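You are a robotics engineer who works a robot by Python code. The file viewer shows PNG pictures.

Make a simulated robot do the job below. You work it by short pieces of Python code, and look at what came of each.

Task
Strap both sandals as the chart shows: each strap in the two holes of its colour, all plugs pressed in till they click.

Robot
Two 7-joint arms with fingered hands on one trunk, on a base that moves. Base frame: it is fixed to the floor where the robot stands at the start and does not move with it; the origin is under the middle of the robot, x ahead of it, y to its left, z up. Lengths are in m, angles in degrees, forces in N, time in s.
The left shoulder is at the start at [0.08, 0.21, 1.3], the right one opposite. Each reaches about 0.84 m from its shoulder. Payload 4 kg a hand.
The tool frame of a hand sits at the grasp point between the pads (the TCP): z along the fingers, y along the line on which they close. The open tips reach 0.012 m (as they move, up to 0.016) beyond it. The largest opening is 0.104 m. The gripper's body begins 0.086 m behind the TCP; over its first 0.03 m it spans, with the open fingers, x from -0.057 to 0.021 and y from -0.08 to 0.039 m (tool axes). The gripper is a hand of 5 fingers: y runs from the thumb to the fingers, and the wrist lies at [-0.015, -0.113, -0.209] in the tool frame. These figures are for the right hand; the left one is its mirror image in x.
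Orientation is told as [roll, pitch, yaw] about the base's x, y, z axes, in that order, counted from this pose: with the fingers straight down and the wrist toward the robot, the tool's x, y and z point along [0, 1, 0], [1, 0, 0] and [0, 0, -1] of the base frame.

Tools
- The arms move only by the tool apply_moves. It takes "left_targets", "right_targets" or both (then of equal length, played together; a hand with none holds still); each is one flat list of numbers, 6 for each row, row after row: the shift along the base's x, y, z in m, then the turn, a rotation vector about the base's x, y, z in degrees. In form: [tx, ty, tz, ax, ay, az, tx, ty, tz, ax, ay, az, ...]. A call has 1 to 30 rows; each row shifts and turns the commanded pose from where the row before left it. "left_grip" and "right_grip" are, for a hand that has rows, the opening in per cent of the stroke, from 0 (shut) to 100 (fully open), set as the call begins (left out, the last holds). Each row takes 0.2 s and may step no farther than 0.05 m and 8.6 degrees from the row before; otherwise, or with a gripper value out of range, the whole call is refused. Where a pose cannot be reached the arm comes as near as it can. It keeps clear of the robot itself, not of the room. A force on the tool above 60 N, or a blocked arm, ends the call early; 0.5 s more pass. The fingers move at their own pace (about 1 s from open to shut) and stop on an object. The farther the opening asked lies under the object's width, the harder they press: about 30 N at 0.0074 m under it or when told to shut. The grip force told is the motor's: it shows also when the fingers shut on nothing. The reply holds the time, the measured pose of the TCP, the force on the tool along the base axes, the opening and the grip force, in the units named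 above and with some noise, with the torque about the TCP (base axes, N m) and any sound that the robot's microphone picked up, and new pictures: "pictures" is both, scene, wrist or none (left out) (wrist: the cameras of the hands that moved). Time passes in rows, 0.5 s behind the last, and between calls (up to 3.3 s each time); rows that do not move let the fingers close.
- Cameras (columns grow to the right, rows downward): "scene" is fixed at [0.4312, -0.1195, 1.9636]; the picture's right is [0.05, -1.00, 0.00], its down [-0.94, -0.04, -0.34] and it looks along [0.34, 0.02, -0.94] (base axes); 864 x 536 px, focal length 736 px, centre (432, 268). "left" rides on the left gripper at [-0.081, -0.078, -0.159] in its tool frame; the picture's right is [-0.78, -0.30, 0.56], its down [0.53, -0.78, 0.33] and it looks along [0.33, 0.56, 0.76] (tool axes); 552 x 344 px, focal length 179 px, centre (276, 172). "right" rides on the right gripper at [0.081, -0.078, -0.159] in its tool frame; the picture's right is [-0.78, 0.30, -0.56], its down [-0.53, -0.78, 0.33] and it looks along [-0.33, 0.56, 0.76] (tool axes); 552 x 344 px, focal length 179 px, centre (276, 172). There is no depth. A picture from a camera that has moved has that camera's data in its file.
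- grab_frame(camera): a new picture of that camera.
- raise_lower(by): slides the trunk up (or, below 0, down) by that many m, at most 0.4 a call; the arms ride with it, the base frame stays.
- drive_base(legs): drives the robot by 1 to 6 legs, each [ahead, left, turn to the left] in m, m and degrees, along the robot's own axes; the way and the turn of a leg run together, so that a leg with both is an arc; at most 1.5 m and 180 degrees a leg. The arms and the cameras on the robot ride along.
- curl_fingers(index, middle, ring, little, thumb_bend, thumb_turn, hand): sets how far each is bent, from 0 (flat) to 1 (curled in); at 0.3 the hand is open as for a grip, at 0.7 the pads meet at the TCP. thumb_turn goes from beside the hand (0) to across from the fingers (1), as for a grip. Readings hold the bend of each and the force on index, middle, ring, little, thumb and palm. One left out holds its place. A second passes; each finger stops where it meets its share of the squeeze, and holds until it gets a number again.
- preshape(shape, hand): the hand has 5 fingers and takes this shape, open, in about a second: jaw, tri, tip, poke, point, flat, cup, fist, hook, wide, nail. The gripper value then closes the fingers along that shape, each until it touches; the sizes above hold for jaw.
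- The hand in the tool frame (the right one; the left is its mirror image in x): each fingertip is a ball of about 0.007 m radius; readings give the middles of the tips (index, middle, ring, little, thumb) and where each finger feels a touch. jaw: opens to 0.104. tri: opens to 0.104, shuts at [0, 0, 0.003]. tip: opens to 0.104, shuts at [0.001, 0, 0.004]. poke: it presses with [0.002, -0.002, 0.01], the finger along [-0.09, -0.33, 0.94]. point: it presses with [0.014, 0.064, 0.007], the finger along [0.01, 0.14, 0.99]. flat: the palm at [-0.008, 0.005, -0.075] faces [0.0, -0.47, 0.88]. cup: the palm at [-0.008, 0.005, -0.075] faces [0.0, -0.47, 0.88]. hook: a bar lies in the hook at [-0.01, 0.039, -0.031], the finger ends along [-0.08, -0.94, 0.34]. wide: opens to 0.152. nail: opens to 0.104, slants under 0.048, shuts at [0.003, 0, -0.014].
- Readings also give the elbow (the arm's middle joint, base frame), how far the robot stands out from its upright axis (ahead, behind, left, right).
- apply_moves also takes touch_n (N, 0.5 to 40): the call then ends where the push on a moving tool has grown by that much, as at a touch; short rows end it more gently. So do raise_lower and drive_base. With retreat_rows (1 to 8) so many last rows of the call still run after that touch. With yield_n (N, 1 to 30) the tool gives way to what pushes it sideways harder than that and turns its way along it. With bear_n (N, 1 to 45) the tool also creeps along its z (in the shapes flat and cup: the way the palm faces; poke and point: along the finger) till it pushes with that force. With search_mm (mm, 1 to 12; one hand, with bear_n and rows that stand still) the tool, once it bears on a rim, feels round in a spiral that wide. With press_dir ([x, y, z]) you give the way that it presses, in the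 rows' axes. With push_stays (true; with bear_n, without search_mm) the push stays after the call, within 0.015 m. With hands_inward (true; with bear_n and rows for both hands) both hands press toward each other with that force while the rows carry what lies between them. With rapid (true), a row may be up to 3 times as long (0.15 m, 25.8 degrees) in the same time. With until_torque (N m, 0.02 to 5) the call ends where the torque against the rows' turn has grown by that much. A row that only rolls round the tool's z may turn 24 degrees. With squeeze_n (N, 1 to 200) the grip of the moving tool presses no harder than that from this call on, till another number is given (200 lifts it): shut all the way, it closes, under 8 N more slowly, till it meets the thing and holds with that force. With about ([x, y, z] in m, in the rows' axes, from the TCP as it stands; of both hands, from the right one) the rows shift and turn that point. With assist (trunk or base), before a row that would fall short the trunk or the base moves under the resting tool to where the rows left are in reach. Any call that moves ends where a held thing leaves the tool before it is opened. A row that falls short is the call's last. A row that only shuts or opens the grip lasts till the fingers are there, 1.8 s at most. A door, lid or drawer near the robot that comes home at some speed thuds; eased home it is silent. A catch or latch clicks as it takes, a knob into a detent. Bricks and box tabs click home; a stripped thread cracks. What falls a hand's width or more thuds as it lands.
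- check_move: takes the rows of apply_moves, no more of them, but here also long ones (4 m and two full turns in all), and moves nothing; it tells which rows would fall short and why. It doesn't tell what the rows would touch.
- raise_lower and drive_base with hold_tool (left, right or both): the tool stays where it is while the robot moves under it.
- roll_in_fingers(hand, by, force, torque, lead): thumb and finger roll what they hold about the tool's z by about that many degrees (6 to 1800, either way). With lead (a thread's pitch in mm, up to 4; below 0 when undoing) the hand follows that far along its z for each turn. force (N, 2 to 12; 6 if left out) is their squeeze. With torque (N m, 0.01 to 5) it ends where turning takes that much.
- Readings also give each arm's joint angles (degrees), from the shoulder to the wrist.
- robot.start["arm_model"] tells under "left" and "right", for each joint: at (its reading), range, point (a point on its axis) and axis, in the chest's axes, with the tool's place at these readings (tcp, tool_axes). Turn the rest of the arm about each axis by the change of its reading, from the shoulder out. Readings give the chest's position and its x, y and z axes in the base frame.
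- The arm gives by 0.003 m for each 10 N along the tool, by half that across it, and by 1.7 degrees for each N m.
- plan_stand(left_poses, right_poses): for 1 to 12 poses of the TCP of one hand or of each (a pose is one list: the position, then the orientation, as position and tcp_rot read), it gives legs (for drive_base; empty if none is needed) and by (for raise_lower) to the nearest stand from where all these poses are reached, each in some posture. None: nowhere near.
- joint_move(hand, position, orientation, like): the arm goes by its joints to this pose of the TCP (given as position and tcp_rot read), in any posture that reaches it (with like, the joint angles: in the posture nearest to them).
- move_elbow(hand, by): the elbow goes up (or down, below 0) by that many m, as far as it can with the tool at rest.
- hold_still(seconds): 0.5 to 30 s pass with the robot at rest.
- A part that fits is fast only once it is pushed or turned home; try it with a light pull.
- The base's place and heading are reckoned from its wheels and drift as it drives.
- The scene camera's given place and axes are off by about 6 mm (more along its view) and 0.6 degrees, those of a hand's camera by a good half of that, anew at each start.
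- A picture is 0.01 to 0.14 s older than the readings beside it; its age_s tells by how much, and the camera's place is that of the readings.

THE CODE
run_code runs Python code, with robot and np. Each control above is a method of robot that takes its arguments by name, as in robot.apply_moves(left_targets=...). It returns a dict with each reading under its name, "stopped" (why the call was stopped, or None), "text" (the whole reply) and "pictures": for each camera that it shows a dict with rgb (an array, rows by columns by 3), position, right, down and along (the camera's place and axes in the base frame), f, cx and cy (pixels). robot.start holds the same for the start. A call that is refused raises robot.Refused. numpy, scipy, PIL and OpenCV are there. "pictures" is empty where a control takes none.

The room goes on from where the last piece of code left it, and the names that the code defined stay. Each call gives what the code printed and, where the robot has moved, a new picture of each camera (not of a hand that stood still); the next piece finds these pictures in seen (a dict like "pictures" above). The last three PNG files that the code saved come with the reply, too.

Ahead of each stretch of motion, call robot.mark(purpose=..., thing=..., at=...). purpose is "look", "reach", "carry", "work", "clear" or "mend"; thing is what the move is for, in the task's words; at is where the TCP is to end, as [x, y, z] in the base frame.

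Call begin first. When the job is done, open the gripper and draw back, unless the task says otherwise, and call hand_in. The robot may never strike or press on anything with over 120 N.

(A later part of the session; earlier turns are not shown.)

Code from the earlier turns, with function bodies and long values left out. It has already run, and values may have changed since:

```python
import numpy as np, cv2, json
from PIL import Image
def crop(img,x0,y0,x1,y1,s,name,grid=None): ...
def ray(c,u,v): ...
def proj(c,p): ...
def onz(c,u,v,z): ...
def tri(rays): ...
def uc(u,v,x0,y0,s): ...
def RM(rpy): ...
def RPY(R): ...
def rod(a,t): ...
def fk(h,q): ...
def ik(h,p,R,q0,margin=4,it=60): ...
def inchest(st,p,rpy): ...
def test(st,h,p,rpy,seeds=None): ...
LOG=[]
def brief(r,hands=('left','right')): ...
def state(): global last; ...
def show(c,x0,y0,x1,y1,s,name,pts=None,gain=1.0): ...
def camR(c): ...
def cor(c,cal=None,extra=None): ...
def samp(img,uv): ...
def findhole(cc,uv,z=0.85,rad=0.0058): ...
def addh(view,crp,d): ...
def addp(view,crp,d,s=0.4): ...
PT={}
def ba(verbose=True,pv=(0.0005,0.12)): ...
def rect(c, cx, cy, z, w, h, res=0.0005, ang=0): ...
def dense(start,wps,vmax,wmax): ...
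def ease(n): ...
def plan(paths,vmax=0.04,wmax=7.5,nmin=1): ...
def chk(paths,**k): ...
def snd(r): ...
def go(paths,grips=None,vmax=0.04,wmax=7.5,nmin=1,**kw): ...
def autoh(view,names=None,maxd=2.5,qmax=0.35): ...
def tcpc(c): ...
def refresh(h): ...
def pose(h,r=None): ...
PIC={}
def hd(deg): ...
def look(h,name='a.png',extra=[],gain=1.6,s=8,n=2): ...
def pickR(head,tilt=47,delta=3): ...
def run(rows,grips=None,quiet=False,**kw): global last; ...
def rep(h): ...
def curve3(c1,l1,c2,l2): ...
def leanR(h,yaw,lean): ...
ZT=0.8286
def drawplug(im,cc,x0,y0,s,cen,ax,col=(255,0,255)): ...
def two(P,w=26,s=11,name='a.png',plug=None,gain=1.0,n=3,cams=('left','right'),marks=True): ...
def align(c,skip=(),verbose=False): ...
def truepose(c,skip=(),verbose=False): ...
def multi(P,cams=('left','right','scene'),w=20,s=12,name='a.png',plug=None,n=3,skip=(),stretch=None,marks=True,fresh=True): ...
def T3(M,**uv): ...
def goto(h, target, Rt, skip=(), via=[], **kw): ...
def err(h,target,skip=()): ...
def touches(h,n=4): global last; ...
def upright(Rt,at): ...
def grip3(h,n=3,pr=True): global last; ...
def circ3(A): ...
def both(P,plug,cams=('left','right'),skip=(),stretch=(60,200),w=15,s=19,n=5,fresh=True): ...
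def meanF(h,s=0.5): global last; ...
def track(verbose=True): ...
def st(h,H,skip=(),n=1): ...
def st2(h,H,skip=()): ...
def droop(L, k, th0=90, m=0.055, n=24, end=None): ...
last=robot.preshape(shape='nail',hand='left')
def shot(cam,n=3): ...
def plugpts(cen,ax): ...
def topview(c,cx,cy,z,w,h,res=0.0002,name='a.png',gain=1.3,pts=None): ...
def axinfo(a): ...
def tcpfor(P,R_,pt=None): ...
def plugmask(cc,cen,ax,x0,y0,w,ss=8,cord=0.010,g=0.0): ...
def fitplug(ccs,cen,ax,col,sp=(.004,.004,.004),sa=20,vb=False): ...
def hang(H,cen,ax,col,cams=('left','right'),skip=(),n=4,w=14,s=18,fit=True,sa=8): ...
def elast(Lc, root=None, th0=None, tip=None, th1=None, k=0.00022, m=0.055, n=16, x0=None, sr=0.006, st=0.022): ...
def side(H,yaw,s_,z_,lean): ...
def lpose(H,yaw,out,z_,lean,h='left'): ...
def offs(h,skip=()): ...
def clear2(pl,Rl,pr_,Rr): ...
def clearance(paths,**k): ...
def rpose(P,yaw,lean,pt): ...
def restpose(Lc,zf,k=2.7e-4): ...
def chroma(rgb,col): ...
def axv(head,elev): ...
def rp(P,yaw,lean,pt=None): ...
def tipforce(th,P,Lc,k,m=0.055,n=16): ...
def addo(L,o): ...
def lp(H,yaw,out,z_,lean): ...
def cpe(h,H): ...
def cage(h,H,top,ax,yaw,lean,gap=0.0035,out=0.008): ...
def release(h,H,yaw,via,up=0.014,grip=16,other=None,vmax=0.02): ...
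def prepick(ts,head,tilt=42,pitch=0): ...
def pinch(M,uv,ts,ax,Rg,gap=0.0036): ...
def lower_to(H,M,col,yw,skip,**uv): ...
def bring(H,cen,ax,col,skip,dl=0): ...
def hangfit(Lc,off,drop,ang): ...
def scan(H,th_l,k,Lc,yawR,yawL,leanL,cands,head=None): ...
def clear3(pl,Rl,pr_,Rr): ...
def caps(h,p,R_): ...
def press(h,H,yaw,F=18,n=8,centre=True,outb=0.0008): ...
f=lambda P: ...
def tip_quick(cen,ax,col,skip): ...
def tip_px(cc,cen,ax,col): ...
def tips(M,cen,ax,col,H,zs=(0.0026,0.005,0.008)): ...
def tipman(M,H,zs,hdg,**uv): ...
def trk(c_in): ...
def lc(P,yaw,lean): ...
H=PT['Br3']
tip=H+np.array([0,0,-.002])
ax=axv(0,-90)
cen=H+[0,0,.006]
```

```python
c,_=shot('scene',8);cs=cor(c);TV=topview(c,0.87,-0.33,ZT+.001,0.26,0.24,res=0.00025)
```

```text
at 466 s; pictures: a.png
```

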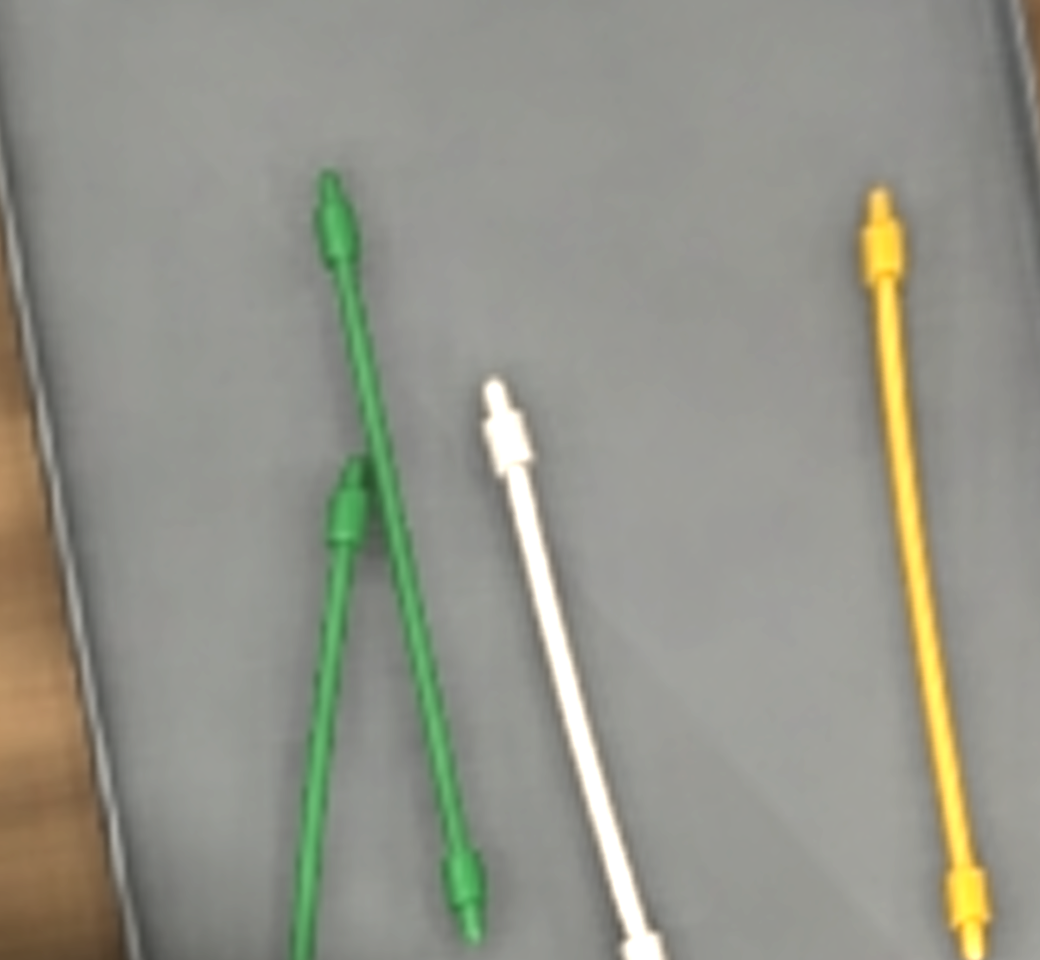

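```python
print(list(LOG[-1].keys()))
for i,l in enumerate(LOG):
    if l['t']>250:
        fr=np.array(l['right_fingertips']);fl=np.array(l['left_fingertips'])
        print(i,round(l['t']),'R',np.round(l['right_position'],3),np.round(l['right_tcp_rot']),round((fr[0,1]-fr[4,1])*1e3,1),'| L',np.round(l['left_position'],3),np.round(l['left_tcp_rot']),round((fl[0,1]-fl[4,1])*1e3,1),l.get('heard',''))
```

```text
0.904] [-20.  -0. -15.] 31.6 
101 286 R [ 0.883 -0.376  0.828] [-42.   0. 100.] 14.7 | L [0.789 0.259 0.904] [-20.  -0. -15.] 31.6 
102 287 R [ 0.868 -0.378  0.866] [-42.   0. 100.] 14.7 | L [0.789 0.259 0.904] [-20.  -0. -15.] 31.6 
103 293 R [0.806 0.109 1.021] [-22.   0.  22.] 14.0 | L [0.746 0.309 0.877] [-33.  -0.  12.] 31.6 
104 294 R [0.789 0.115 0.993] [-22.   0.  22.] 14.0 | L [0.746 0.309 0.877] [-33.  -0.  12.] 31.6 
105 296 R [0.789 0.121 0.984] [-22.   0.  22.] 14.0 | L [0.746 0.309 0.877] [-33.  -0.  12.] 31.6 
106 304 R [0.794 0.097 0.943] [16. -0. 18.] 14.0 | L [0.763 0.213 0.873] [-11.   0.  18.] 31.6 
107 305 R [0.794 0.097 0.943] [16. -0. 18.] 14.0 | L [0.77  0.189 0.87 ] [-8.  0. 18.] 31.6 
108 306 R [0.794 0.097 0.943] [16.  0. 18.] 14.0 | L [0.77  0.189 0.87 ] [-8.  0. 18.] 16.5 
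109 307 R [0.794 0.097 0.943] [16. -0. 18.] 14.0 | L [0.77  0.193 0.869] [-8.  0. 18.] 16.5 
110 309 R [0.795 0.096 0.943] [16. -0. 18.] 14.8 | L [0.771 0.192 0.856] [-9. -0. 18.] 16.0 snap
111 311 R [0.794 0.096 0.943] [16.  0. 18.] 14.8 | L [0.77  0.193 0.861] [-8.  0. 18.] 15.4 
112 313 R [0.794 0.097 0.943] [16.  0. 18.] 14.8 | L [0.637 0.24  0.88 ] [-30.   0.  33.] 30.8 
113 315 R [0.772 0.118 0.872] [ 42.  -0. -20.] 14.9 | L [0.636 0.241 0.88 ] [-30.   0.  33.] 30.8 
114 317 R [0.772 0.117 0.868] [ 48.   0. -20.] 14.9 | L [0.636 0.241 0.88 ] [-30.   0.  33.] 30.8 
115 318 R [0.772 0.118 0.867] [ 48.   0. -20.] 14.6 | L [0.636 0.241 0.88 ] [-30.   0.  33.] 30.8 
116 319 R [0.767 0.102 0.869] [ 42.   0. -20.] 14.6 | L [0.636 0.241 0.88 ] [-30.   0.  33.] 30.8 
117 321 R [0.763 0.097 0.869] [  6.   0. -13.] 13.8 | L [0.636 0.241 0.88 ] [-30.   0.  33.] 30.8 
118 322 R [0.767 0.098 0.867] [  6.  -0. -13.] 13.8 | L [0.636 0.241 0.88 ] [-30.   0.  33.] 30.8 
119 324 R [0.765 0.097 0.857] [  7.  -0. -13.] 13.1 | L [0.636 0.24  0.88 ] [-30.  -0.  33.] 30.8 snap
120 325 R [0.765 0.095 0.863] [  6.   0. -13.] 14.2 | L [0.638 0.24  0.879] [-30.   0.  33.] 30.8 
121 329 R [ 1.005 -0.396  0.84 ] [-42.  -4.  11.] 29.6 | L [0.637 0.239 0.88 ] [-30.  -0.  33.] 30.8 
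122 330 R [ 1.005 -0.399  0.826] [-42.  -4.  11.] 29.6 | L [0.637 0.239 0.88 ] [-30.  -0.  33.] 30.8 
123 332 R [ 1.006 -0.399  0.824] [-42.  -4.  11.] 15.5 | L [0.637 0.239 0.88 ] [-30.  -0.  33.] 30.8 
124 333 R [ 1.003 -0.387  0.865] [-42.  -4.  11.] 15.5 | L [0.637 0.239 0.88 ] [-30.  -0.  33.] 30.8 
125 339 R [0.73  0.096 0.998] [-18.   0.  33.] 15.5 | L [0.626 0.259 0.872] [-33.  -0.  33.] 30.8 
126 341 R [0.738 0.072 0.96 ] [-18.   0.  32.] 15.5 | L [0.626 0.259 0.872] [-33.  -0.  33.] 30.8 
127 343 R [0.737 0.07  0.954] [-18.   0.  33.] 15.5 | L [0.626 0.259 0.873] [-33.  -0.  33.] 30.8 
128 346 R [0.741 0.083 0.937] [ 4. -0. 39.] 15.5 | L [0.692 0.177 0.873] [-9.  0.  2.] 30.8 
129 347 R [0.741 0.083 0.937] [ 4. -0. 39.] 15.5 | L [0.693 0.151 0.869] [-6.  0.  2.] 30.8 
130 348 R [0.741 0.083 0.937] [ 4. -0. 39.] 15.5 | L [0.693 0.151 0.869] [-6.  0.  2.] 14.7 
131 349 R [0.741 0.083 0.937] [ 4. -0. 39.] 15.5 | L [0.694 0.155 0.868] [-6.  0.  2.] 14.7 
132 351 R [0.739 0.083 0.938] [ 4. -0. 39.] 15.5 | L [0.694 0.156 0.856] [-6. -0.  2.] 16.7 snap
133 352 R [0.741 0.083 0.936] [ 4. -0. 39.] 15.5 | L [0.693 0.156 0.861] [-6.  0.  2.] 15.4 
134 354 R [0.741 0.083 0.936] [ 4. -0. 39.] 15.5 | L [0.676 0.275 0.877] [-32.  -0.  20.] 32.5 
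135 356 R [0.738 0.107 0.874] [35.  0. -2.] 15.5 | L [0.676 0.275 0.877] [-32.  -0.  20.] 32.5 
136 358 R [0.74  0.101 0.869] [35.  0. -2.] 15.5 | L [0.677 0.275 0.877] [-32.  -0.  20.] 32.5 
137 360 R [0.738 0.089 0.868] [ 8. -0. -8.] 13.6 | L [0.676 0.275 0.877] [-32.  -0.  20.] 32.5 
138 361 R [0.736 0.09  0.868] [ 8. -0. -8.] 13.6 | L [0.676 0.275 0.877] [-32.  -0.  20.] 32.5 
139 362 R [0.737 0.092 0.857] [ 9. -0. -8.] 12.9 | L [0.676 0.275 0.877] [-32.  -0.  20.] 32.5 snap
140 363 R [0.737 0.088 0.863] [ 8.  0. -8.] 12.3 | L [0.677 0.274 0.876] [-32.  -0.  20.] 32.5 
141 368 R [ 0.831 -0.429  0.846] [-40.   3.  15.] 29.9 | L [0.678 0.274 0.878] [-32.  -0.  19.] 32.5 
142 369 R [ 0.832 -0.434  0.83 ] [-40.   3.  15.] 29.9 | L [0.678 0.274 0.878] [-32.  -0.  19.] 32.5 
143 371 R [ 0.832 -0.434  0.83 ] [-40.   3.  15.] 14.2 | L [0.678 0.274 0.878] [-32.  -0.  19.] 32.5 
144 372 R [ 0.83  -0.423  0.868] [-40.   3.  15.] 12.6 | L [0.678 0.274 0.878] [-32.  -0.  19.] 32.5 
145 377 R [ 0.83  -0.016  1.004] [-22.   0.  20.] 12.6 | L [0.749 0.178 0.931] [-30.  -0.  28.] 32.5 
146 379 R [ 0.846 -0.024  0.96 ] [-22.   0.  20.] 12.6 | L [0.749 0.178 0.931] [-30.  -0.  28.] 32.5 
147 381 R [ 0.849 -0.022  0.963] [-22.   0.  20.] 12.6 | L [0.749 0.178 0.931] [-30.  -0.  28.] 32.5 
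148 382 R [ 0.853 -0.018  0.957] [-22.   0.  20.] 12.6 | L [0.749 0.178 0.931] [-30.  -0.  28.] 32.5 
149 388 R [ 0.844 -0.026  0.963] [-22.   0.  20.] 12.6 | L [0.749 0.178 0.931] [-30.  -0.  28.] 32.5 
150 395 R [ 0.848 -0.02   0.965] [-22.   0.  20.] 12.6 | L [0.749 0.178 0.931] [-30.  -0.  28.] 32.5 
151 399 R [ 0.846 -0.009  0.956] [-22.   0.  20.] 12.6 | L [0.749 0.178 0.931] [-30.  -0.  28.] 32.5 
152 400 R [ 0.854 -0.019  0.964] [-22.   0.  20.] 12.6 | L [0.749 0.178 0.931] [-30.  -0.  28.] 32.5 
153 404 R [ 0.852 -0.016  0.959] [-22.   0.  20.] 12.6 | L [0.749 0.178 0.931] [-30.  -0.  28.] 32.5 
154 407 R [ 0.855 -0.018  0.962] [-22.   0.  20.] 12.6 | L [0.749 0.178 0.931] [-30.  -0.  28.] 32.5 
155 410 R [ 0.853 -0.014  0.962] [-22.   0.  20.] 12.6 | L [0.749 0.178 0.931] [-30.  -0.  28.] 32.5 
156 412 R [ 0.856 -0.016  0.956] [-22.   0.  20.] 12.6 | L [0.749 0.178 0.931] [-30.  -0.  28.] 32.5 
157 413 R [ 0.854 -0.016  0.962] [-22.   0.  20.] 12.6 | L [0.749 0.178 0.931] [-30.  -0.  28.] 32.5 
158 416 R [ 0.85  -0.016  0.964] [-22.   0.  20.] 12.6 | L [0.749 0.178 0.931] [-30.  -0.  28.] 32.5 
159 424 R [ 0.851 -0.015  0.969] [-22.   0.  20.] 12.6 | L [0.749 0.178 0.931] [-30.  -0.  28.] 32.5 
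160 428 R [ 0.851 -0.014  0.96 ] [-22.   0.  20.] 12.6 | L [0.749 0.178 0.931] [-30.  -0.  28.] 32.5 
161 433 R [0.875 0.004 0.94 ] [ 2.  0. 46.] 12.6 | L [0.819 0.076 0.876] [-12.   0. -14.] 32.5 
162 436 R [0.875 0.004 0.94 ] [ 2.  0. 46.] 12.6 | L [0.81  0.066 0.867] [3. 0. 8.] 32.5 
163 438 R [0.875 0.004 0.94 ] [ 2.  0. 46.] 12.6 | L [0.81  0.066 0.867] [3. 0. 8.] 17.1 
164 439 R [0.875 0.004 0.94 ] [ 2.  0. 46.] 12.6 | L [0.809 0.062 0.874] [-12.   0.   8.] 17.1 
165 440 R [0.875 0.004 0.94 ] [ 2.  0. 46.] 12.6 | L [0.809 0.063 0.869] [-12.   0.   8.] 17.1 
166 442 R [0.875 0.004 0.94 ] [ 2.  0. 46.] 12.6 | L [0.805 0.067 0.868] [-7.  0.  8.] 16.7 
167 442 R [0.875 0.004 0.94 ] [ 2.  0. 46.] 12.6 | L [0.805 0.066 0.867] [-7.  0.  8.] 16.7 
168 444 R [0.875 0.004 0.94 ] [ 2.  0. 46.] 9.6 | L [0.806 0.066 0.858] [-7. -0.  8.] 17.0 snap
169 446 R [0.875 0.004 0.94 ] [ 2.  0. 46.] 9.6 | L [0.805 0.067 0.863] [-7. -0.  8.] 17.3 
170 450 R [0.875 0.005 0.94 ] [ 2.  0. 46.] 10.4 | L [0.679 0.277 0.874] [-32.  -0.  20.] 31.0 
171 452 R [ 0.876 -0.012  0.853] [-18.   0.  38.] 33.7 | L [0.68  0.277 0.874] [-32.  -0.  20.] 31.0 
172 452 R [ 0.877 -0.014  0.848] [-18.   0.  38.] 33.7 | L [0.68  0.277 0.874] [-32.  -0.  20.] 31.0 
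173 454 R [ 0.877 -0.014  0.848] [-18.   0.  38.] 17.1 | L [0.68  0.277 0.874] [-32.  -0.  20.] 31.0 
174 457 R [ 0.803 -0.018  0.876] [12.  0.  2.] 17.1 | L [0.68  0.277 0.874] [-32.  -0.  20.] 31.0 
175 458 R [ 0.801 -0.016  0.869] [18.  0.  2.] 15.8 | L [0.679 0.277 0.874] [-32.  -0.  20.] 31.0 
176 459 R [ 0.801 -0.024  0.868] [ 5. -0.  2.] 15.7 | L [0.679 0.275 0.876] [-32.  -0.  20.] 31.0 
177 460 R [ 0.797 -0.024  0.872] [5. 0. 2.] 15.7 | L [0.68  0.275 0.876] [-32.  -0.  20.] 31.0 
178 461 R [ 0.795 -0.013  0.873] [5. 0. 2.] 15.7 | L [0.678 0.276 0.874] [-32.  -0.  20.] 31.0 
179 462 R [ 0.795 -0.013  0.866] [5. 0. 2.] 15.7 | L [0.678 0.276 0.874] [-32.  -0.  20.] 31.0 
180 464 R [ 0.798 -0.024  0.869] [5. 0. 2.] 15.7 | L [0.678 0.276 0.874] [-32.  -0.  20.] 31.0 
181 466 R [ 0.802 -0.024  0.855] [ 5. -0.  2.] 14.7 | L [0.678 0.276 0.876] [-32.   0.  20.] 31.0 snap
at 466 s; pictures: none, as the robot has not moved
```

```python
ts=TV(343,262);print(ts)
pg,Rg,ax=prepick(ts,10,42,0)
via=[rp([0.825,-0.12,0.905],32,-10),rp([0.89,-0.24,0.89],80,-34),(pg+[0,0,.03],Rg),(pg+[0,0,.015],Rg)]
pl=release('right',H,2,via,up=0.013)
chk({'right':pl})
```

```text
[ 0.9245 -0.2858  0.8296]
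pull: cord point-H [-0.7 -1.3 17.2] F [1.6, 1.7, 1.9]
right 17 rows; model err 0.0 q end [  49.   53.  -62.   58.   91.  -58. -119.] elbow [ 0.53 -0.48  0.99]
every row is in reach
right fingertips at the last pose, as now bent (base frame): [[0.916, -0.28, 0.847], [0.901, -0.292, 0.885], [0.908, -0.292, 0.901], [0.913, -0.292, 0.914], [0.919, -0.294, 0.85]]
at 467 s; pictures: scene, right
```

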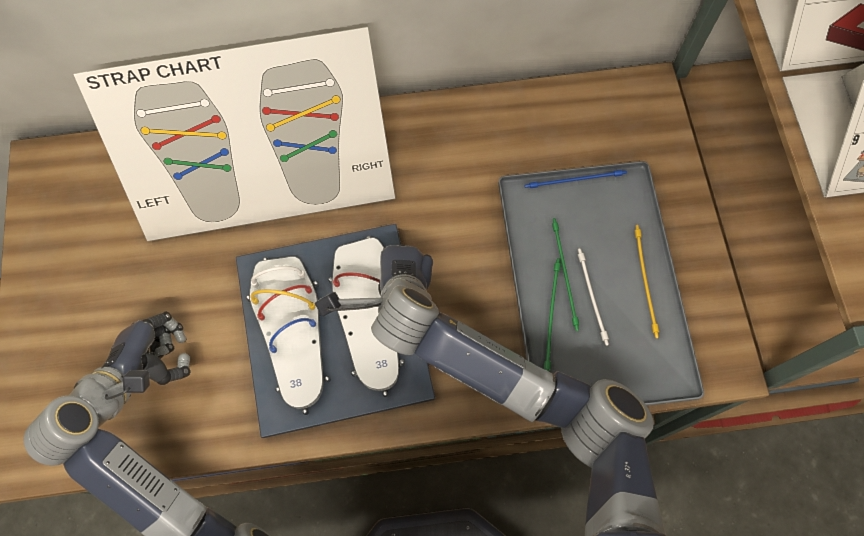

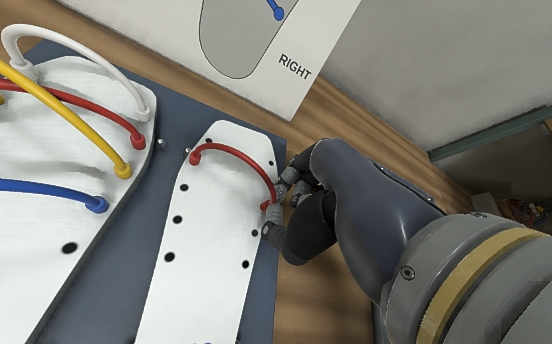

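```python
robot.mark(purpose='reach',thing='green strap (for the left sandal)',at=pg.tolist())
r=go({'right':pl},grips={'right':14})
cen=ts+.006*ax
M=both(cen,(cen,ax),cams=('right',),stretch=None,w=22,s=13)
print(last['right_fingertips'])
track()
```

```text
t471.2 right [ 0.9279 -0.2833  0.8415] [-42.1   0.1 100.2] F [0.0, 0.0, -0.1] w 0.0146 gf 0.0 tips [3.6, 15.2, -14.3] [1.6, -15.1, -14.2] ff [0.1, 0.0, 0.0, 0.0, 0.1, 0.0] touch None
[[0.0036, 0.0152, -0.0143], [-0.0095, -0.0032, -0.0474], [-0.0251, -0.0071, -0.0545], [-0.0355, -0.0083, -0.0629], [0.0016, -0.0151, -0.0142]]
A not seen
B 8 holes; shift [-0.6 -0.7] turn -0.17;
at 471 s; pictures: scene, right, a.png
```

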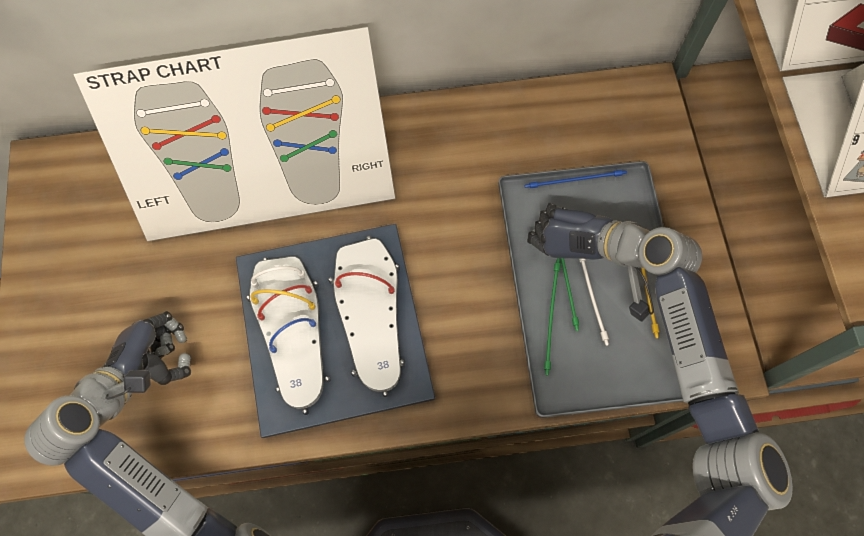

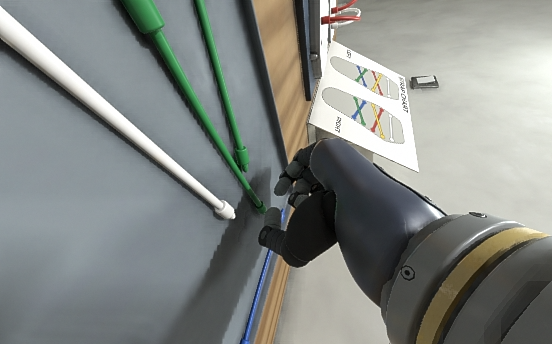

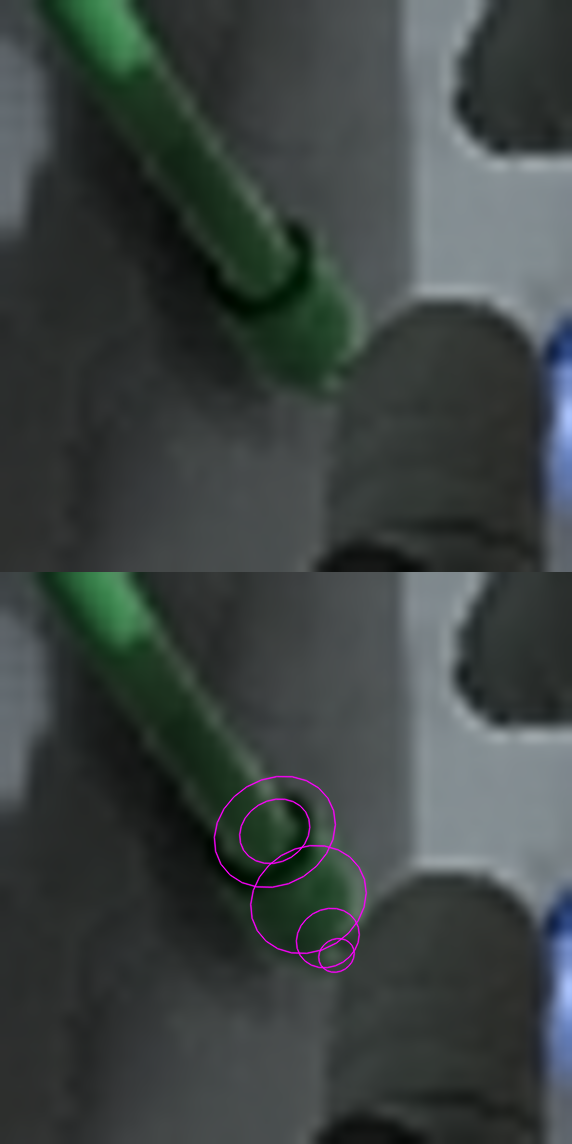

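```python
top,tg,e=pinch(M,(260,262),ts,ax,Rg,gap=0.0036)
cen=top+.006*ax
M=both(cen,(cen,ax),cams=('right',),stretch=(0,150),w=22,s=13)
```

```text
top [ 0.9251 -0.2859  0.8283] [0.0, 0.0]
pinch-target [ 0.3  0.3 -2.4] along 0.4 [0.3, -0.1, -0.2] [0.0, 0.1, 0.1, 0.1, 0.1, 0.0]
at 473 s; pictures: scene, right, a.png
```

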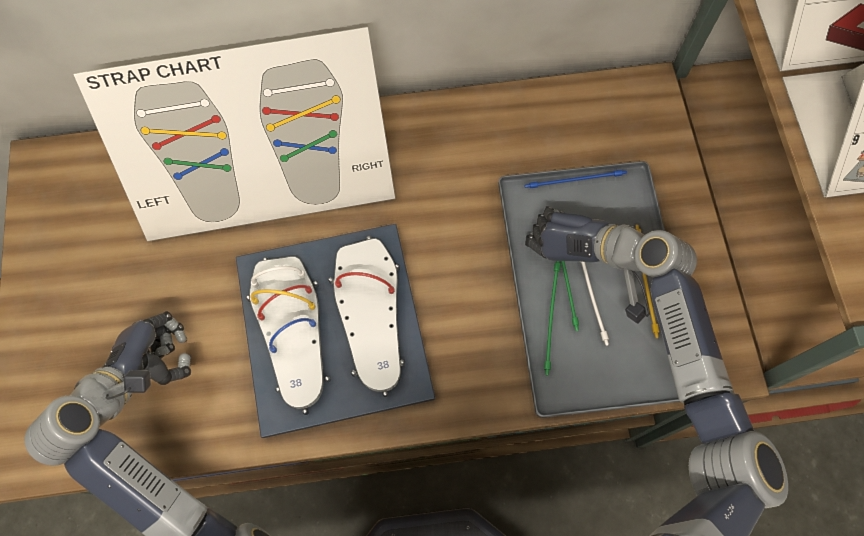

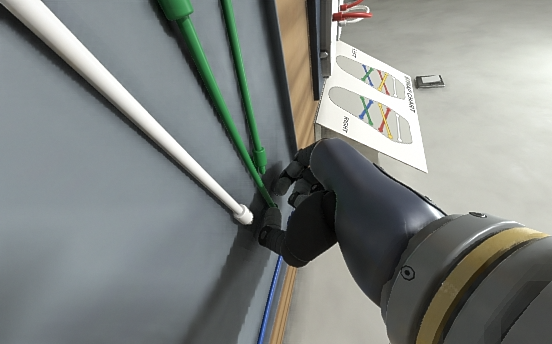

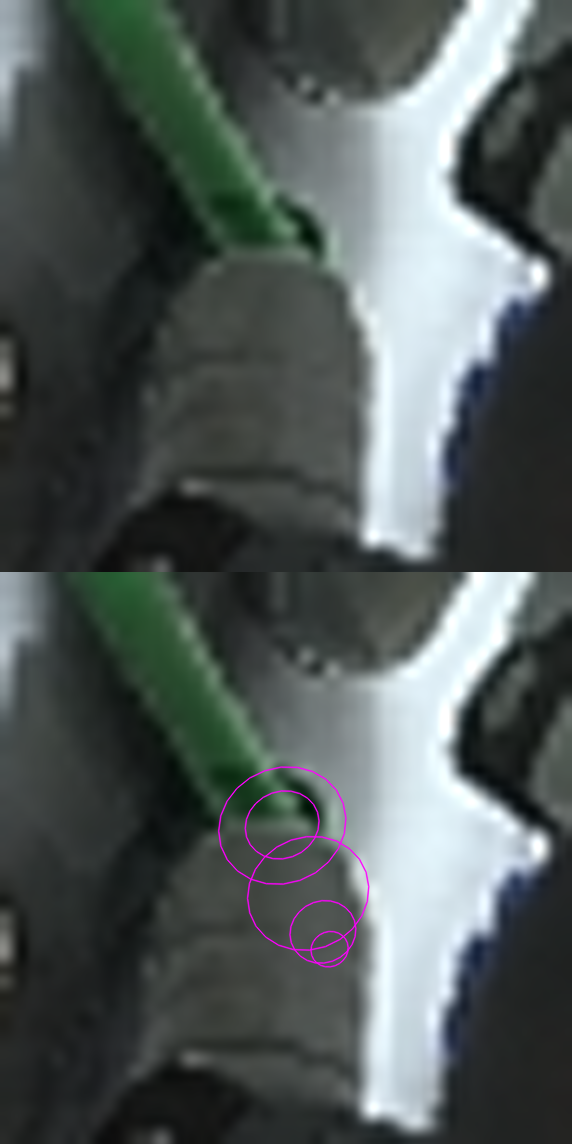

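```python
print(pose('right')[0],last['right_position'])
r=run({'right':[[0]*6]*3},grips={'right':0},squeeze_n=3.5)
ft=np.array(last['right_fingertips']);print('tips apart',(ft[0,1]-ft[4,1])*1e3)
M=both(cen,(cen,ax),cams=('right',),stretch=(0,150),w=22,s=13)
```

```text
[ 0.9295 -0.2818  0.823 ] [0.9292, -0.2809, 0.8245]
t474.3 right [ 0.9293 -0.282   0.8233] [-42.1   0.  100.1] F [0.02, -0.01, 0.52] w 0.0002 gf 3.0 tips [3.8, 5.4, -12.8] [2.8, -11.5, -14.1] ff [0.6, 0.0, 0.0, 0.1, 1.9, 0.0] touch [[7.5, -0.1, -6.8], None, None, None, [2.3, -5.7, -6.4]]
tips apart 16.9
at 474 s; pictures: scene, right, a.png
```

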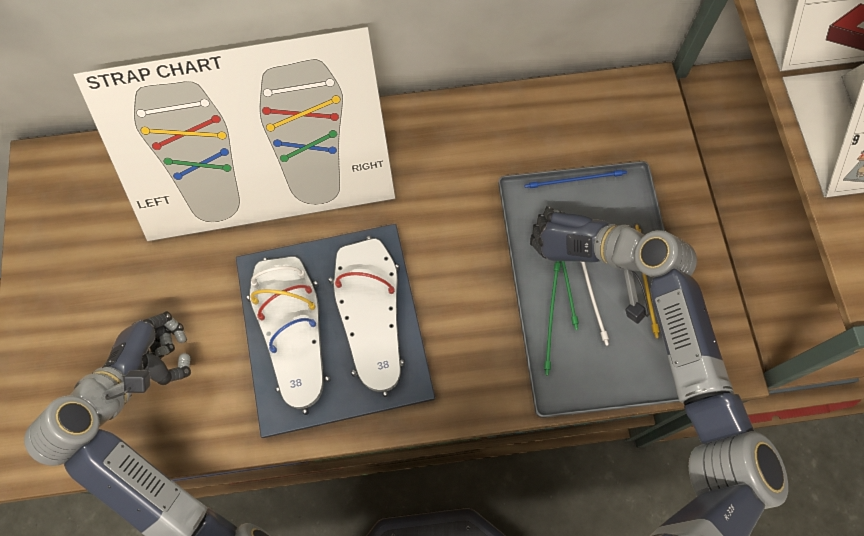

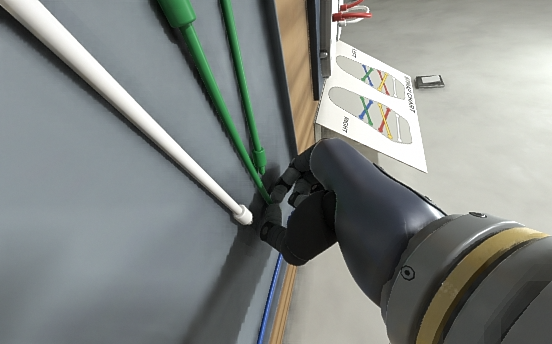

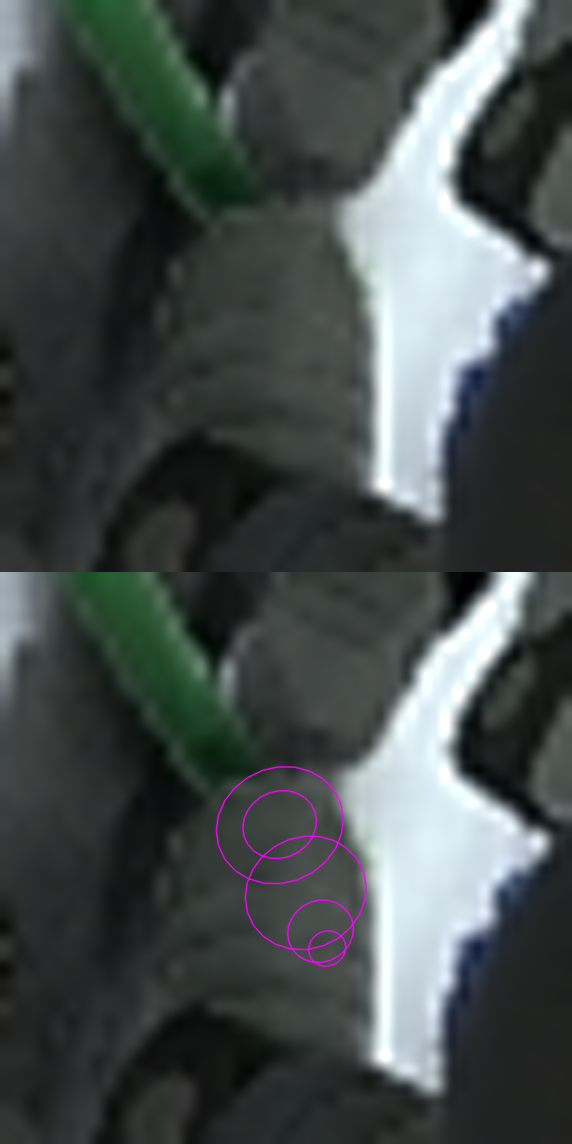

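```python
H=PT['Al4'];print(H,PT['Ar5'],PT['Al3'],PT['Al5'],PT['Ar4'],PT['Ar3'])
p,Rc=pose('right')
yw=22
path=[(p+[0,0,.012],Rc),(p-0.008*ax+[0,0,.045],Rc),rp([0.885,-0.28,0.965],92,-38),rp([0.83,-0.19,1.05],68,-30),rp([0.775,-0.02,1.08],38,-24),rp(H+0.075*hd(yw-90)+[0,0,.222],yw,-22),rp(H+0.075*hd(yw-90)+[0,0,.175],yw,-22)]
chk({'right':path});print(clearance({'right':path}))
ims=[]
for n in ('Al4','Ar5'):
    M=multi(PT[n],cams=('left','scene'),w=14,s=14,n=6);ims.append(np.array(Image.open('a.png')))
Image.fromarray(np.vstack(ims)).save('a.png')
```

```text
[0.7174 0.1636 0.851 ] [0.7085 0.0915 0.851 ] [0.7425 0.1773 0.851 ] [0.6917 0.1515 0.851 ] [0.7363 0.096  0.851 ] [0.7641 0.1003 0.851 ]
right 18 rows; model err 0.0 q end [-19.  93. -86.  58.  49. -95.  54.] elbow [ 0.63 -0.19  1.2 ]
every row is in reach
right fingertips at the last pose, as now bent (base frame): [[0.752, 0.099, 1.031], [0.743, 0.098, 1.068], [0.745, 0.085, 1.082], [0.747, 0.077, 1.092], [0.738, 0.093, 1.033]]
[0.549 0.548 0.548 0.545 0.542 0.529 0.505 0.475 0.446 0.405 0.358 0.311 0.265 0.221 0.176 0.135 0.112 0.091 0.073]
at 474 s; pictures: scene, a.png
```

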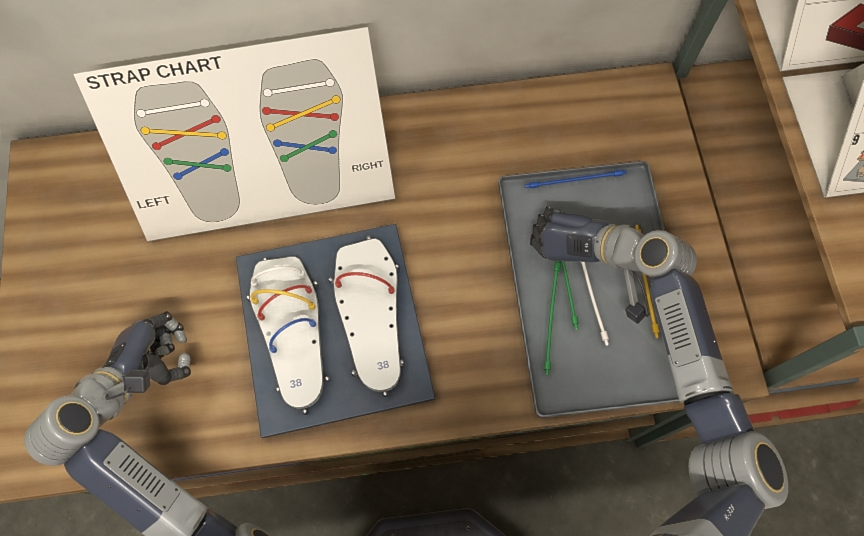

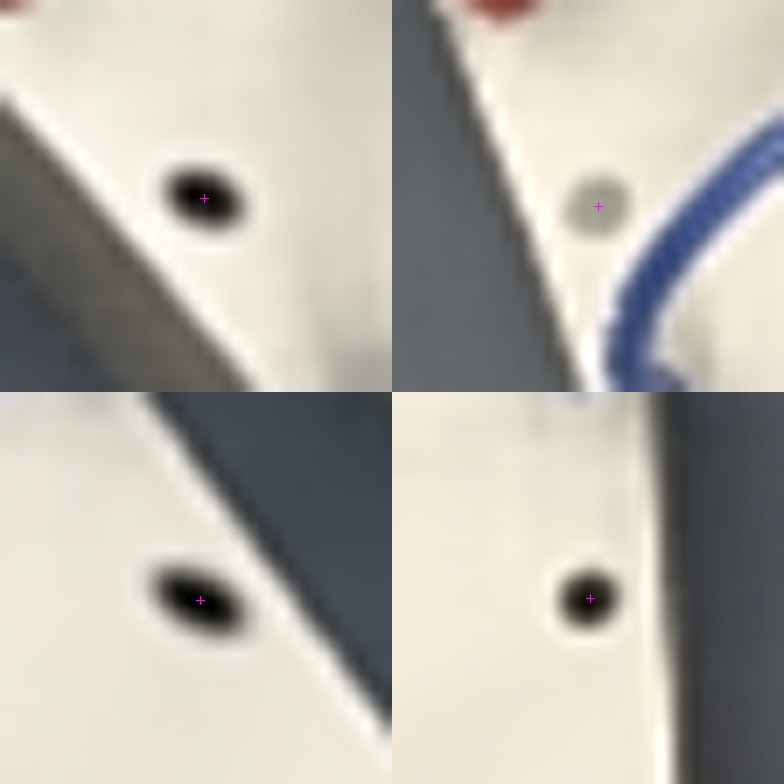

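```python
robot.mark(purpose='carry',thing='green strap to the left sandal',at=path[-1][0].tolist())
r=go({'right':path},vmax=0.03,wmax=6)
ft=np.array(last['right_fingertips']);print('tips apart',(ft[0,1]-ft[4,1])*1e3)
M=multi(H+[0,0,.04],cams=('left','right'),w=45,s=6,n=4,marks=False)
Image.fromarray(np.clip(PIC['left']['rgb'],0,255).astype(np.uint8)).resize((1104,688),Image.BICUBIC).save('left.png')
```

```text
t479.8 right [0.7515 0.0884 1.0214] [-21.8  -0.1  22.2] F [-0.6, 0.3, -0.4] w 0.0002 gf 2.9 tips [3.8, 5.4, -12.8] [2.7, -10.3, -13.8] ff [0.0, 0.0, 0.0, 0.0, 1.0, 0.0] touch [None, None, None, None, [-0.4, -4.3, -6.3]]
tips apart 15.7
at 480 s; pictures: scene, right, a.png, left.png
```

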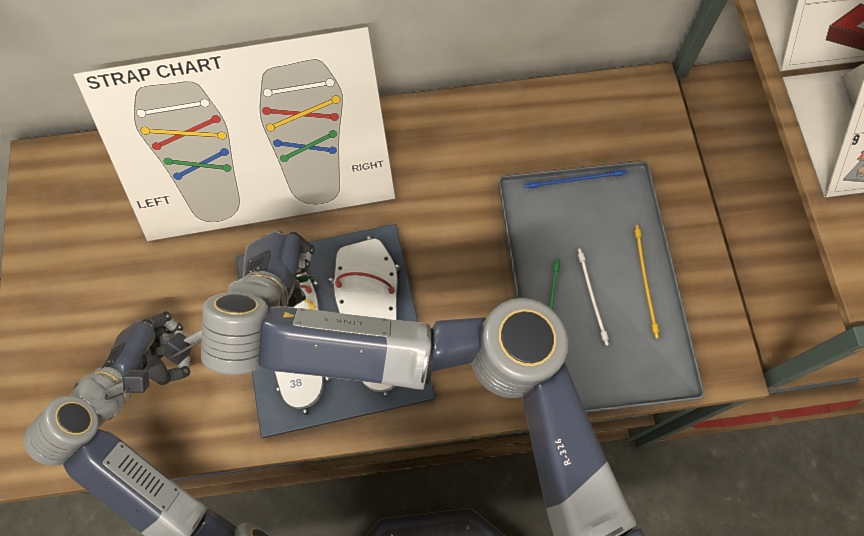

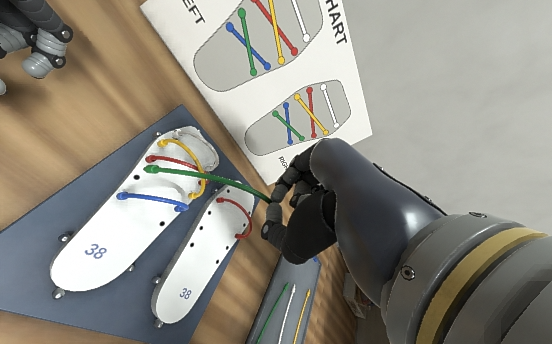

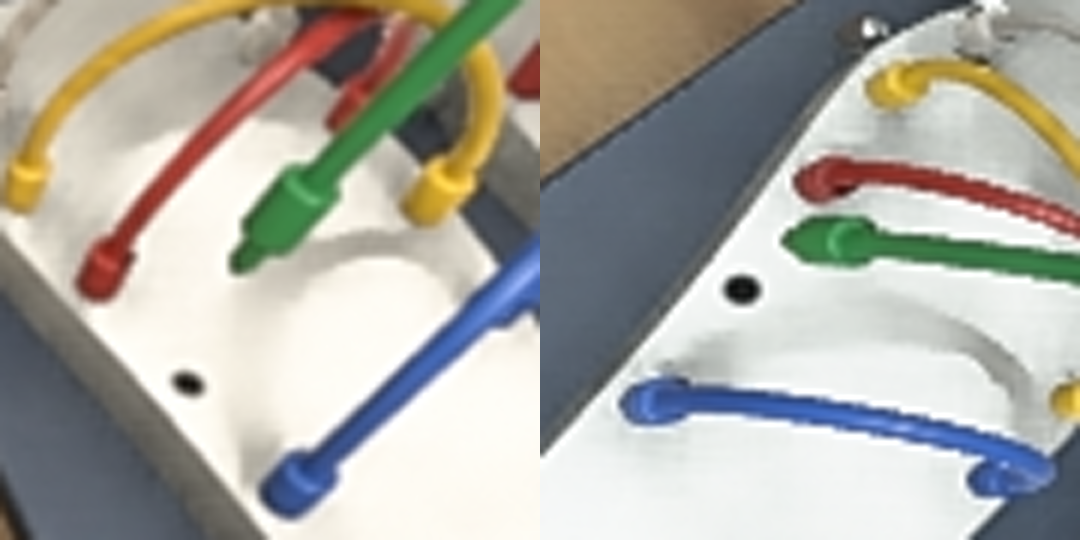

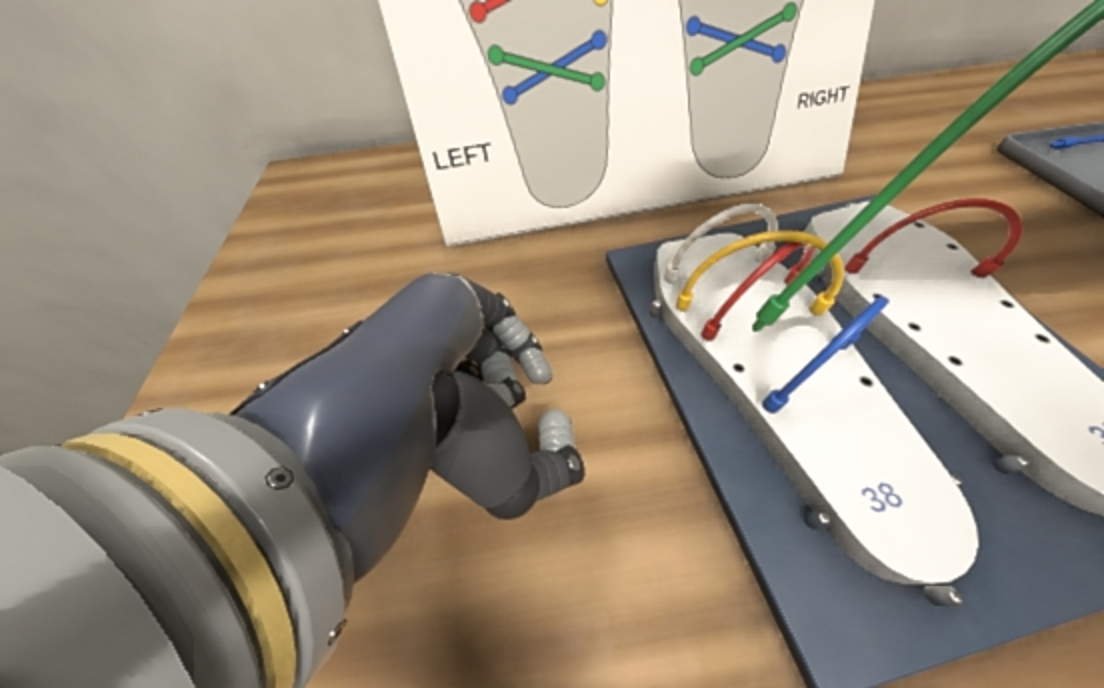

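```python
cen,ax=lower_to(H,M,'green',yw,(),left=(290,212),right=(840,241))
cen,ax,M=hang(H,cen,ax,'green',s=14)
```

```text
grow [-0.67 -0.48] cost 77.0
[0.7173 0.1678 0.9087] heading 105 elev -79 tip-H [-0.8  7.1 42. ]
lower-pinch [-0.0275  0.0728 -0.1188]
grow [-0.67 -0.46] cost 77.0
[0.7173 0.1678 0.9087] heading 104 elev -79 tip-H [-0.7  7.1 42. ] top [ 0.3  3.  63.6]
at 480 s; pictures: a.png
```

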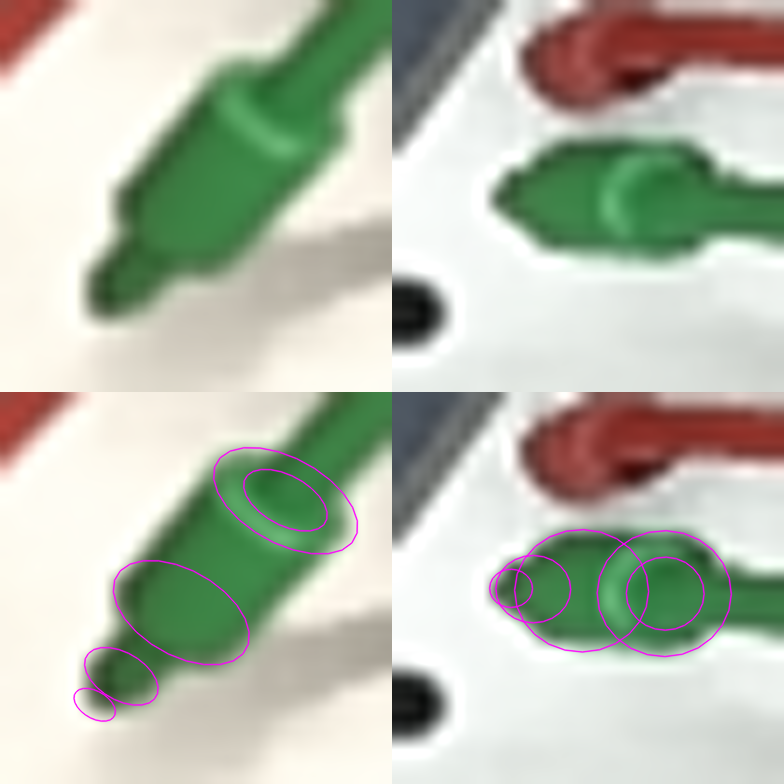

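```python
robot.mark(purpose='carry',thing='green strap plug to hole (left sandal)',at=(pose('right')[0]+[0,-.007,-.042]).tolist())
cen,ax,M=bring(H,cen,ax,'green',('Al4',))
```

```text
t481.6 right [0.7528 0.0834 0.981 ] [-21.9  -0.   21.8] F [-0.3, 0.1, -0.3] w 0.0002 gf 3.5 tips [3.8, 5.4, -12.8] [2.7, -10.3, -13.8] ff [0.1, 0.1, 0.0, 0.0, 0.9, 0.1] touch [None, None, None, None, [-1.1, -5.3, -6.1]]
grow [-0.68 -0.22] cost 117.0
[0.7176 0.1641 0.8682] heading 112 elev -77 tip-H [-1.1  3.9  1.7] top [ 0.8 -0.8 23.1]
at 482 s; pictures: scene, right, a.png
```

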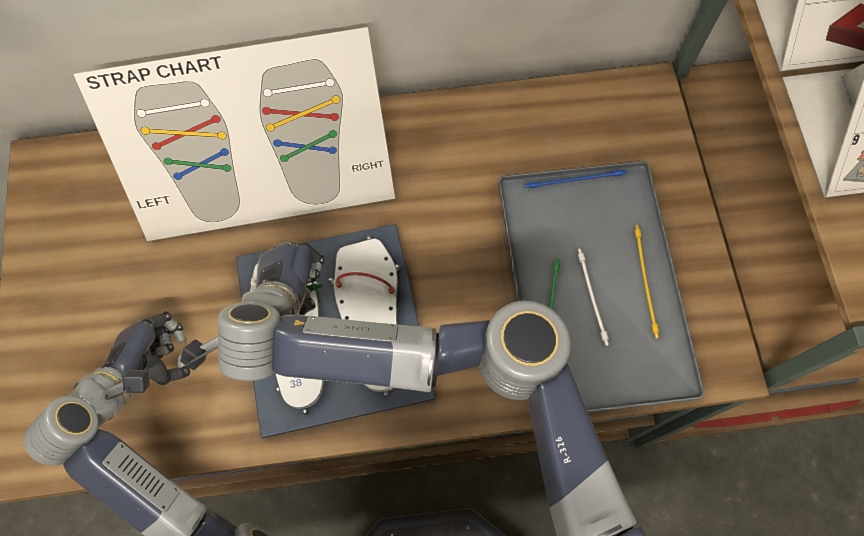

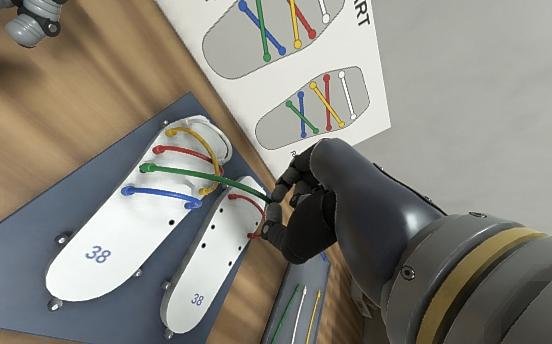

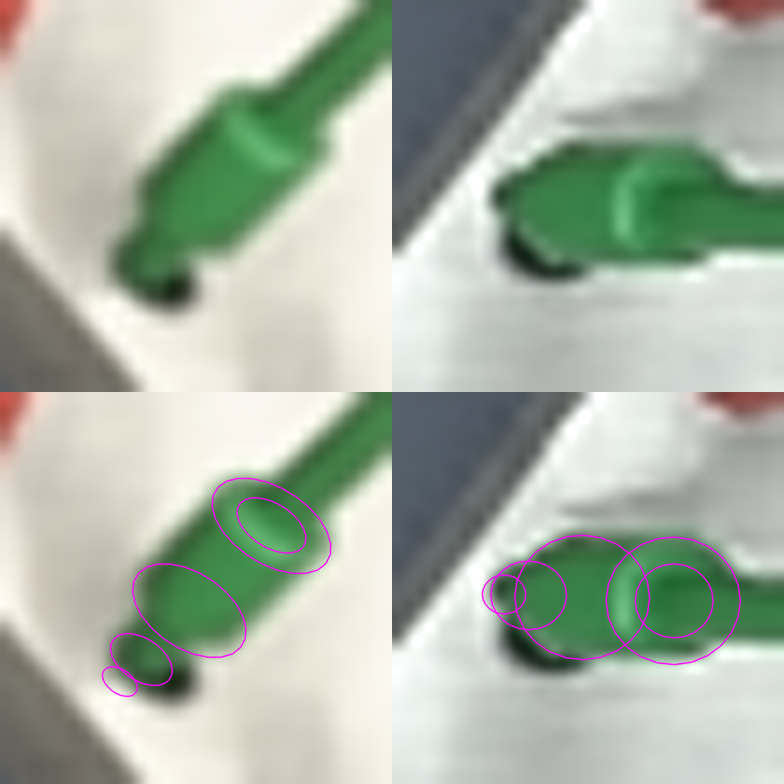

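```python
p0=pose('right')[0]
r=run({'right':[[.0003,-.0012,.0003,0,0,0],[.0004,-.0014,.0001,0,0,0],[.0003,-.0011,0,0,0,0]]})
cen,ax,M=hang(H,cen+[.001,-.0037,0],ax,'green',skip=('Al4',),s=14)
```

```text
t483.2 right [0.7537 0.0793 0.9825] [-21.9  -0.1  21.8] F [0.2, -0.2, -0.4] w 0.0002 gf 3.3 tips [3.8, 5.4, -12.8] [2.7, -10.3, -13.8] ff [0.0, 0.0, 0.0, 0.0, 0.8, 0.1] touch [None, None, None, None, [-1.2, -4.6, -5.8]]
grow [-0.78 -0.38] cost 84.0
[0.7185 0.1603 0.8702] heading 117 elev -73 tip-H [-1.1  0.9  3.9] top [ 1.9 -4.9 24.9]
at 483 s; pictures: scene, right, a.png
```

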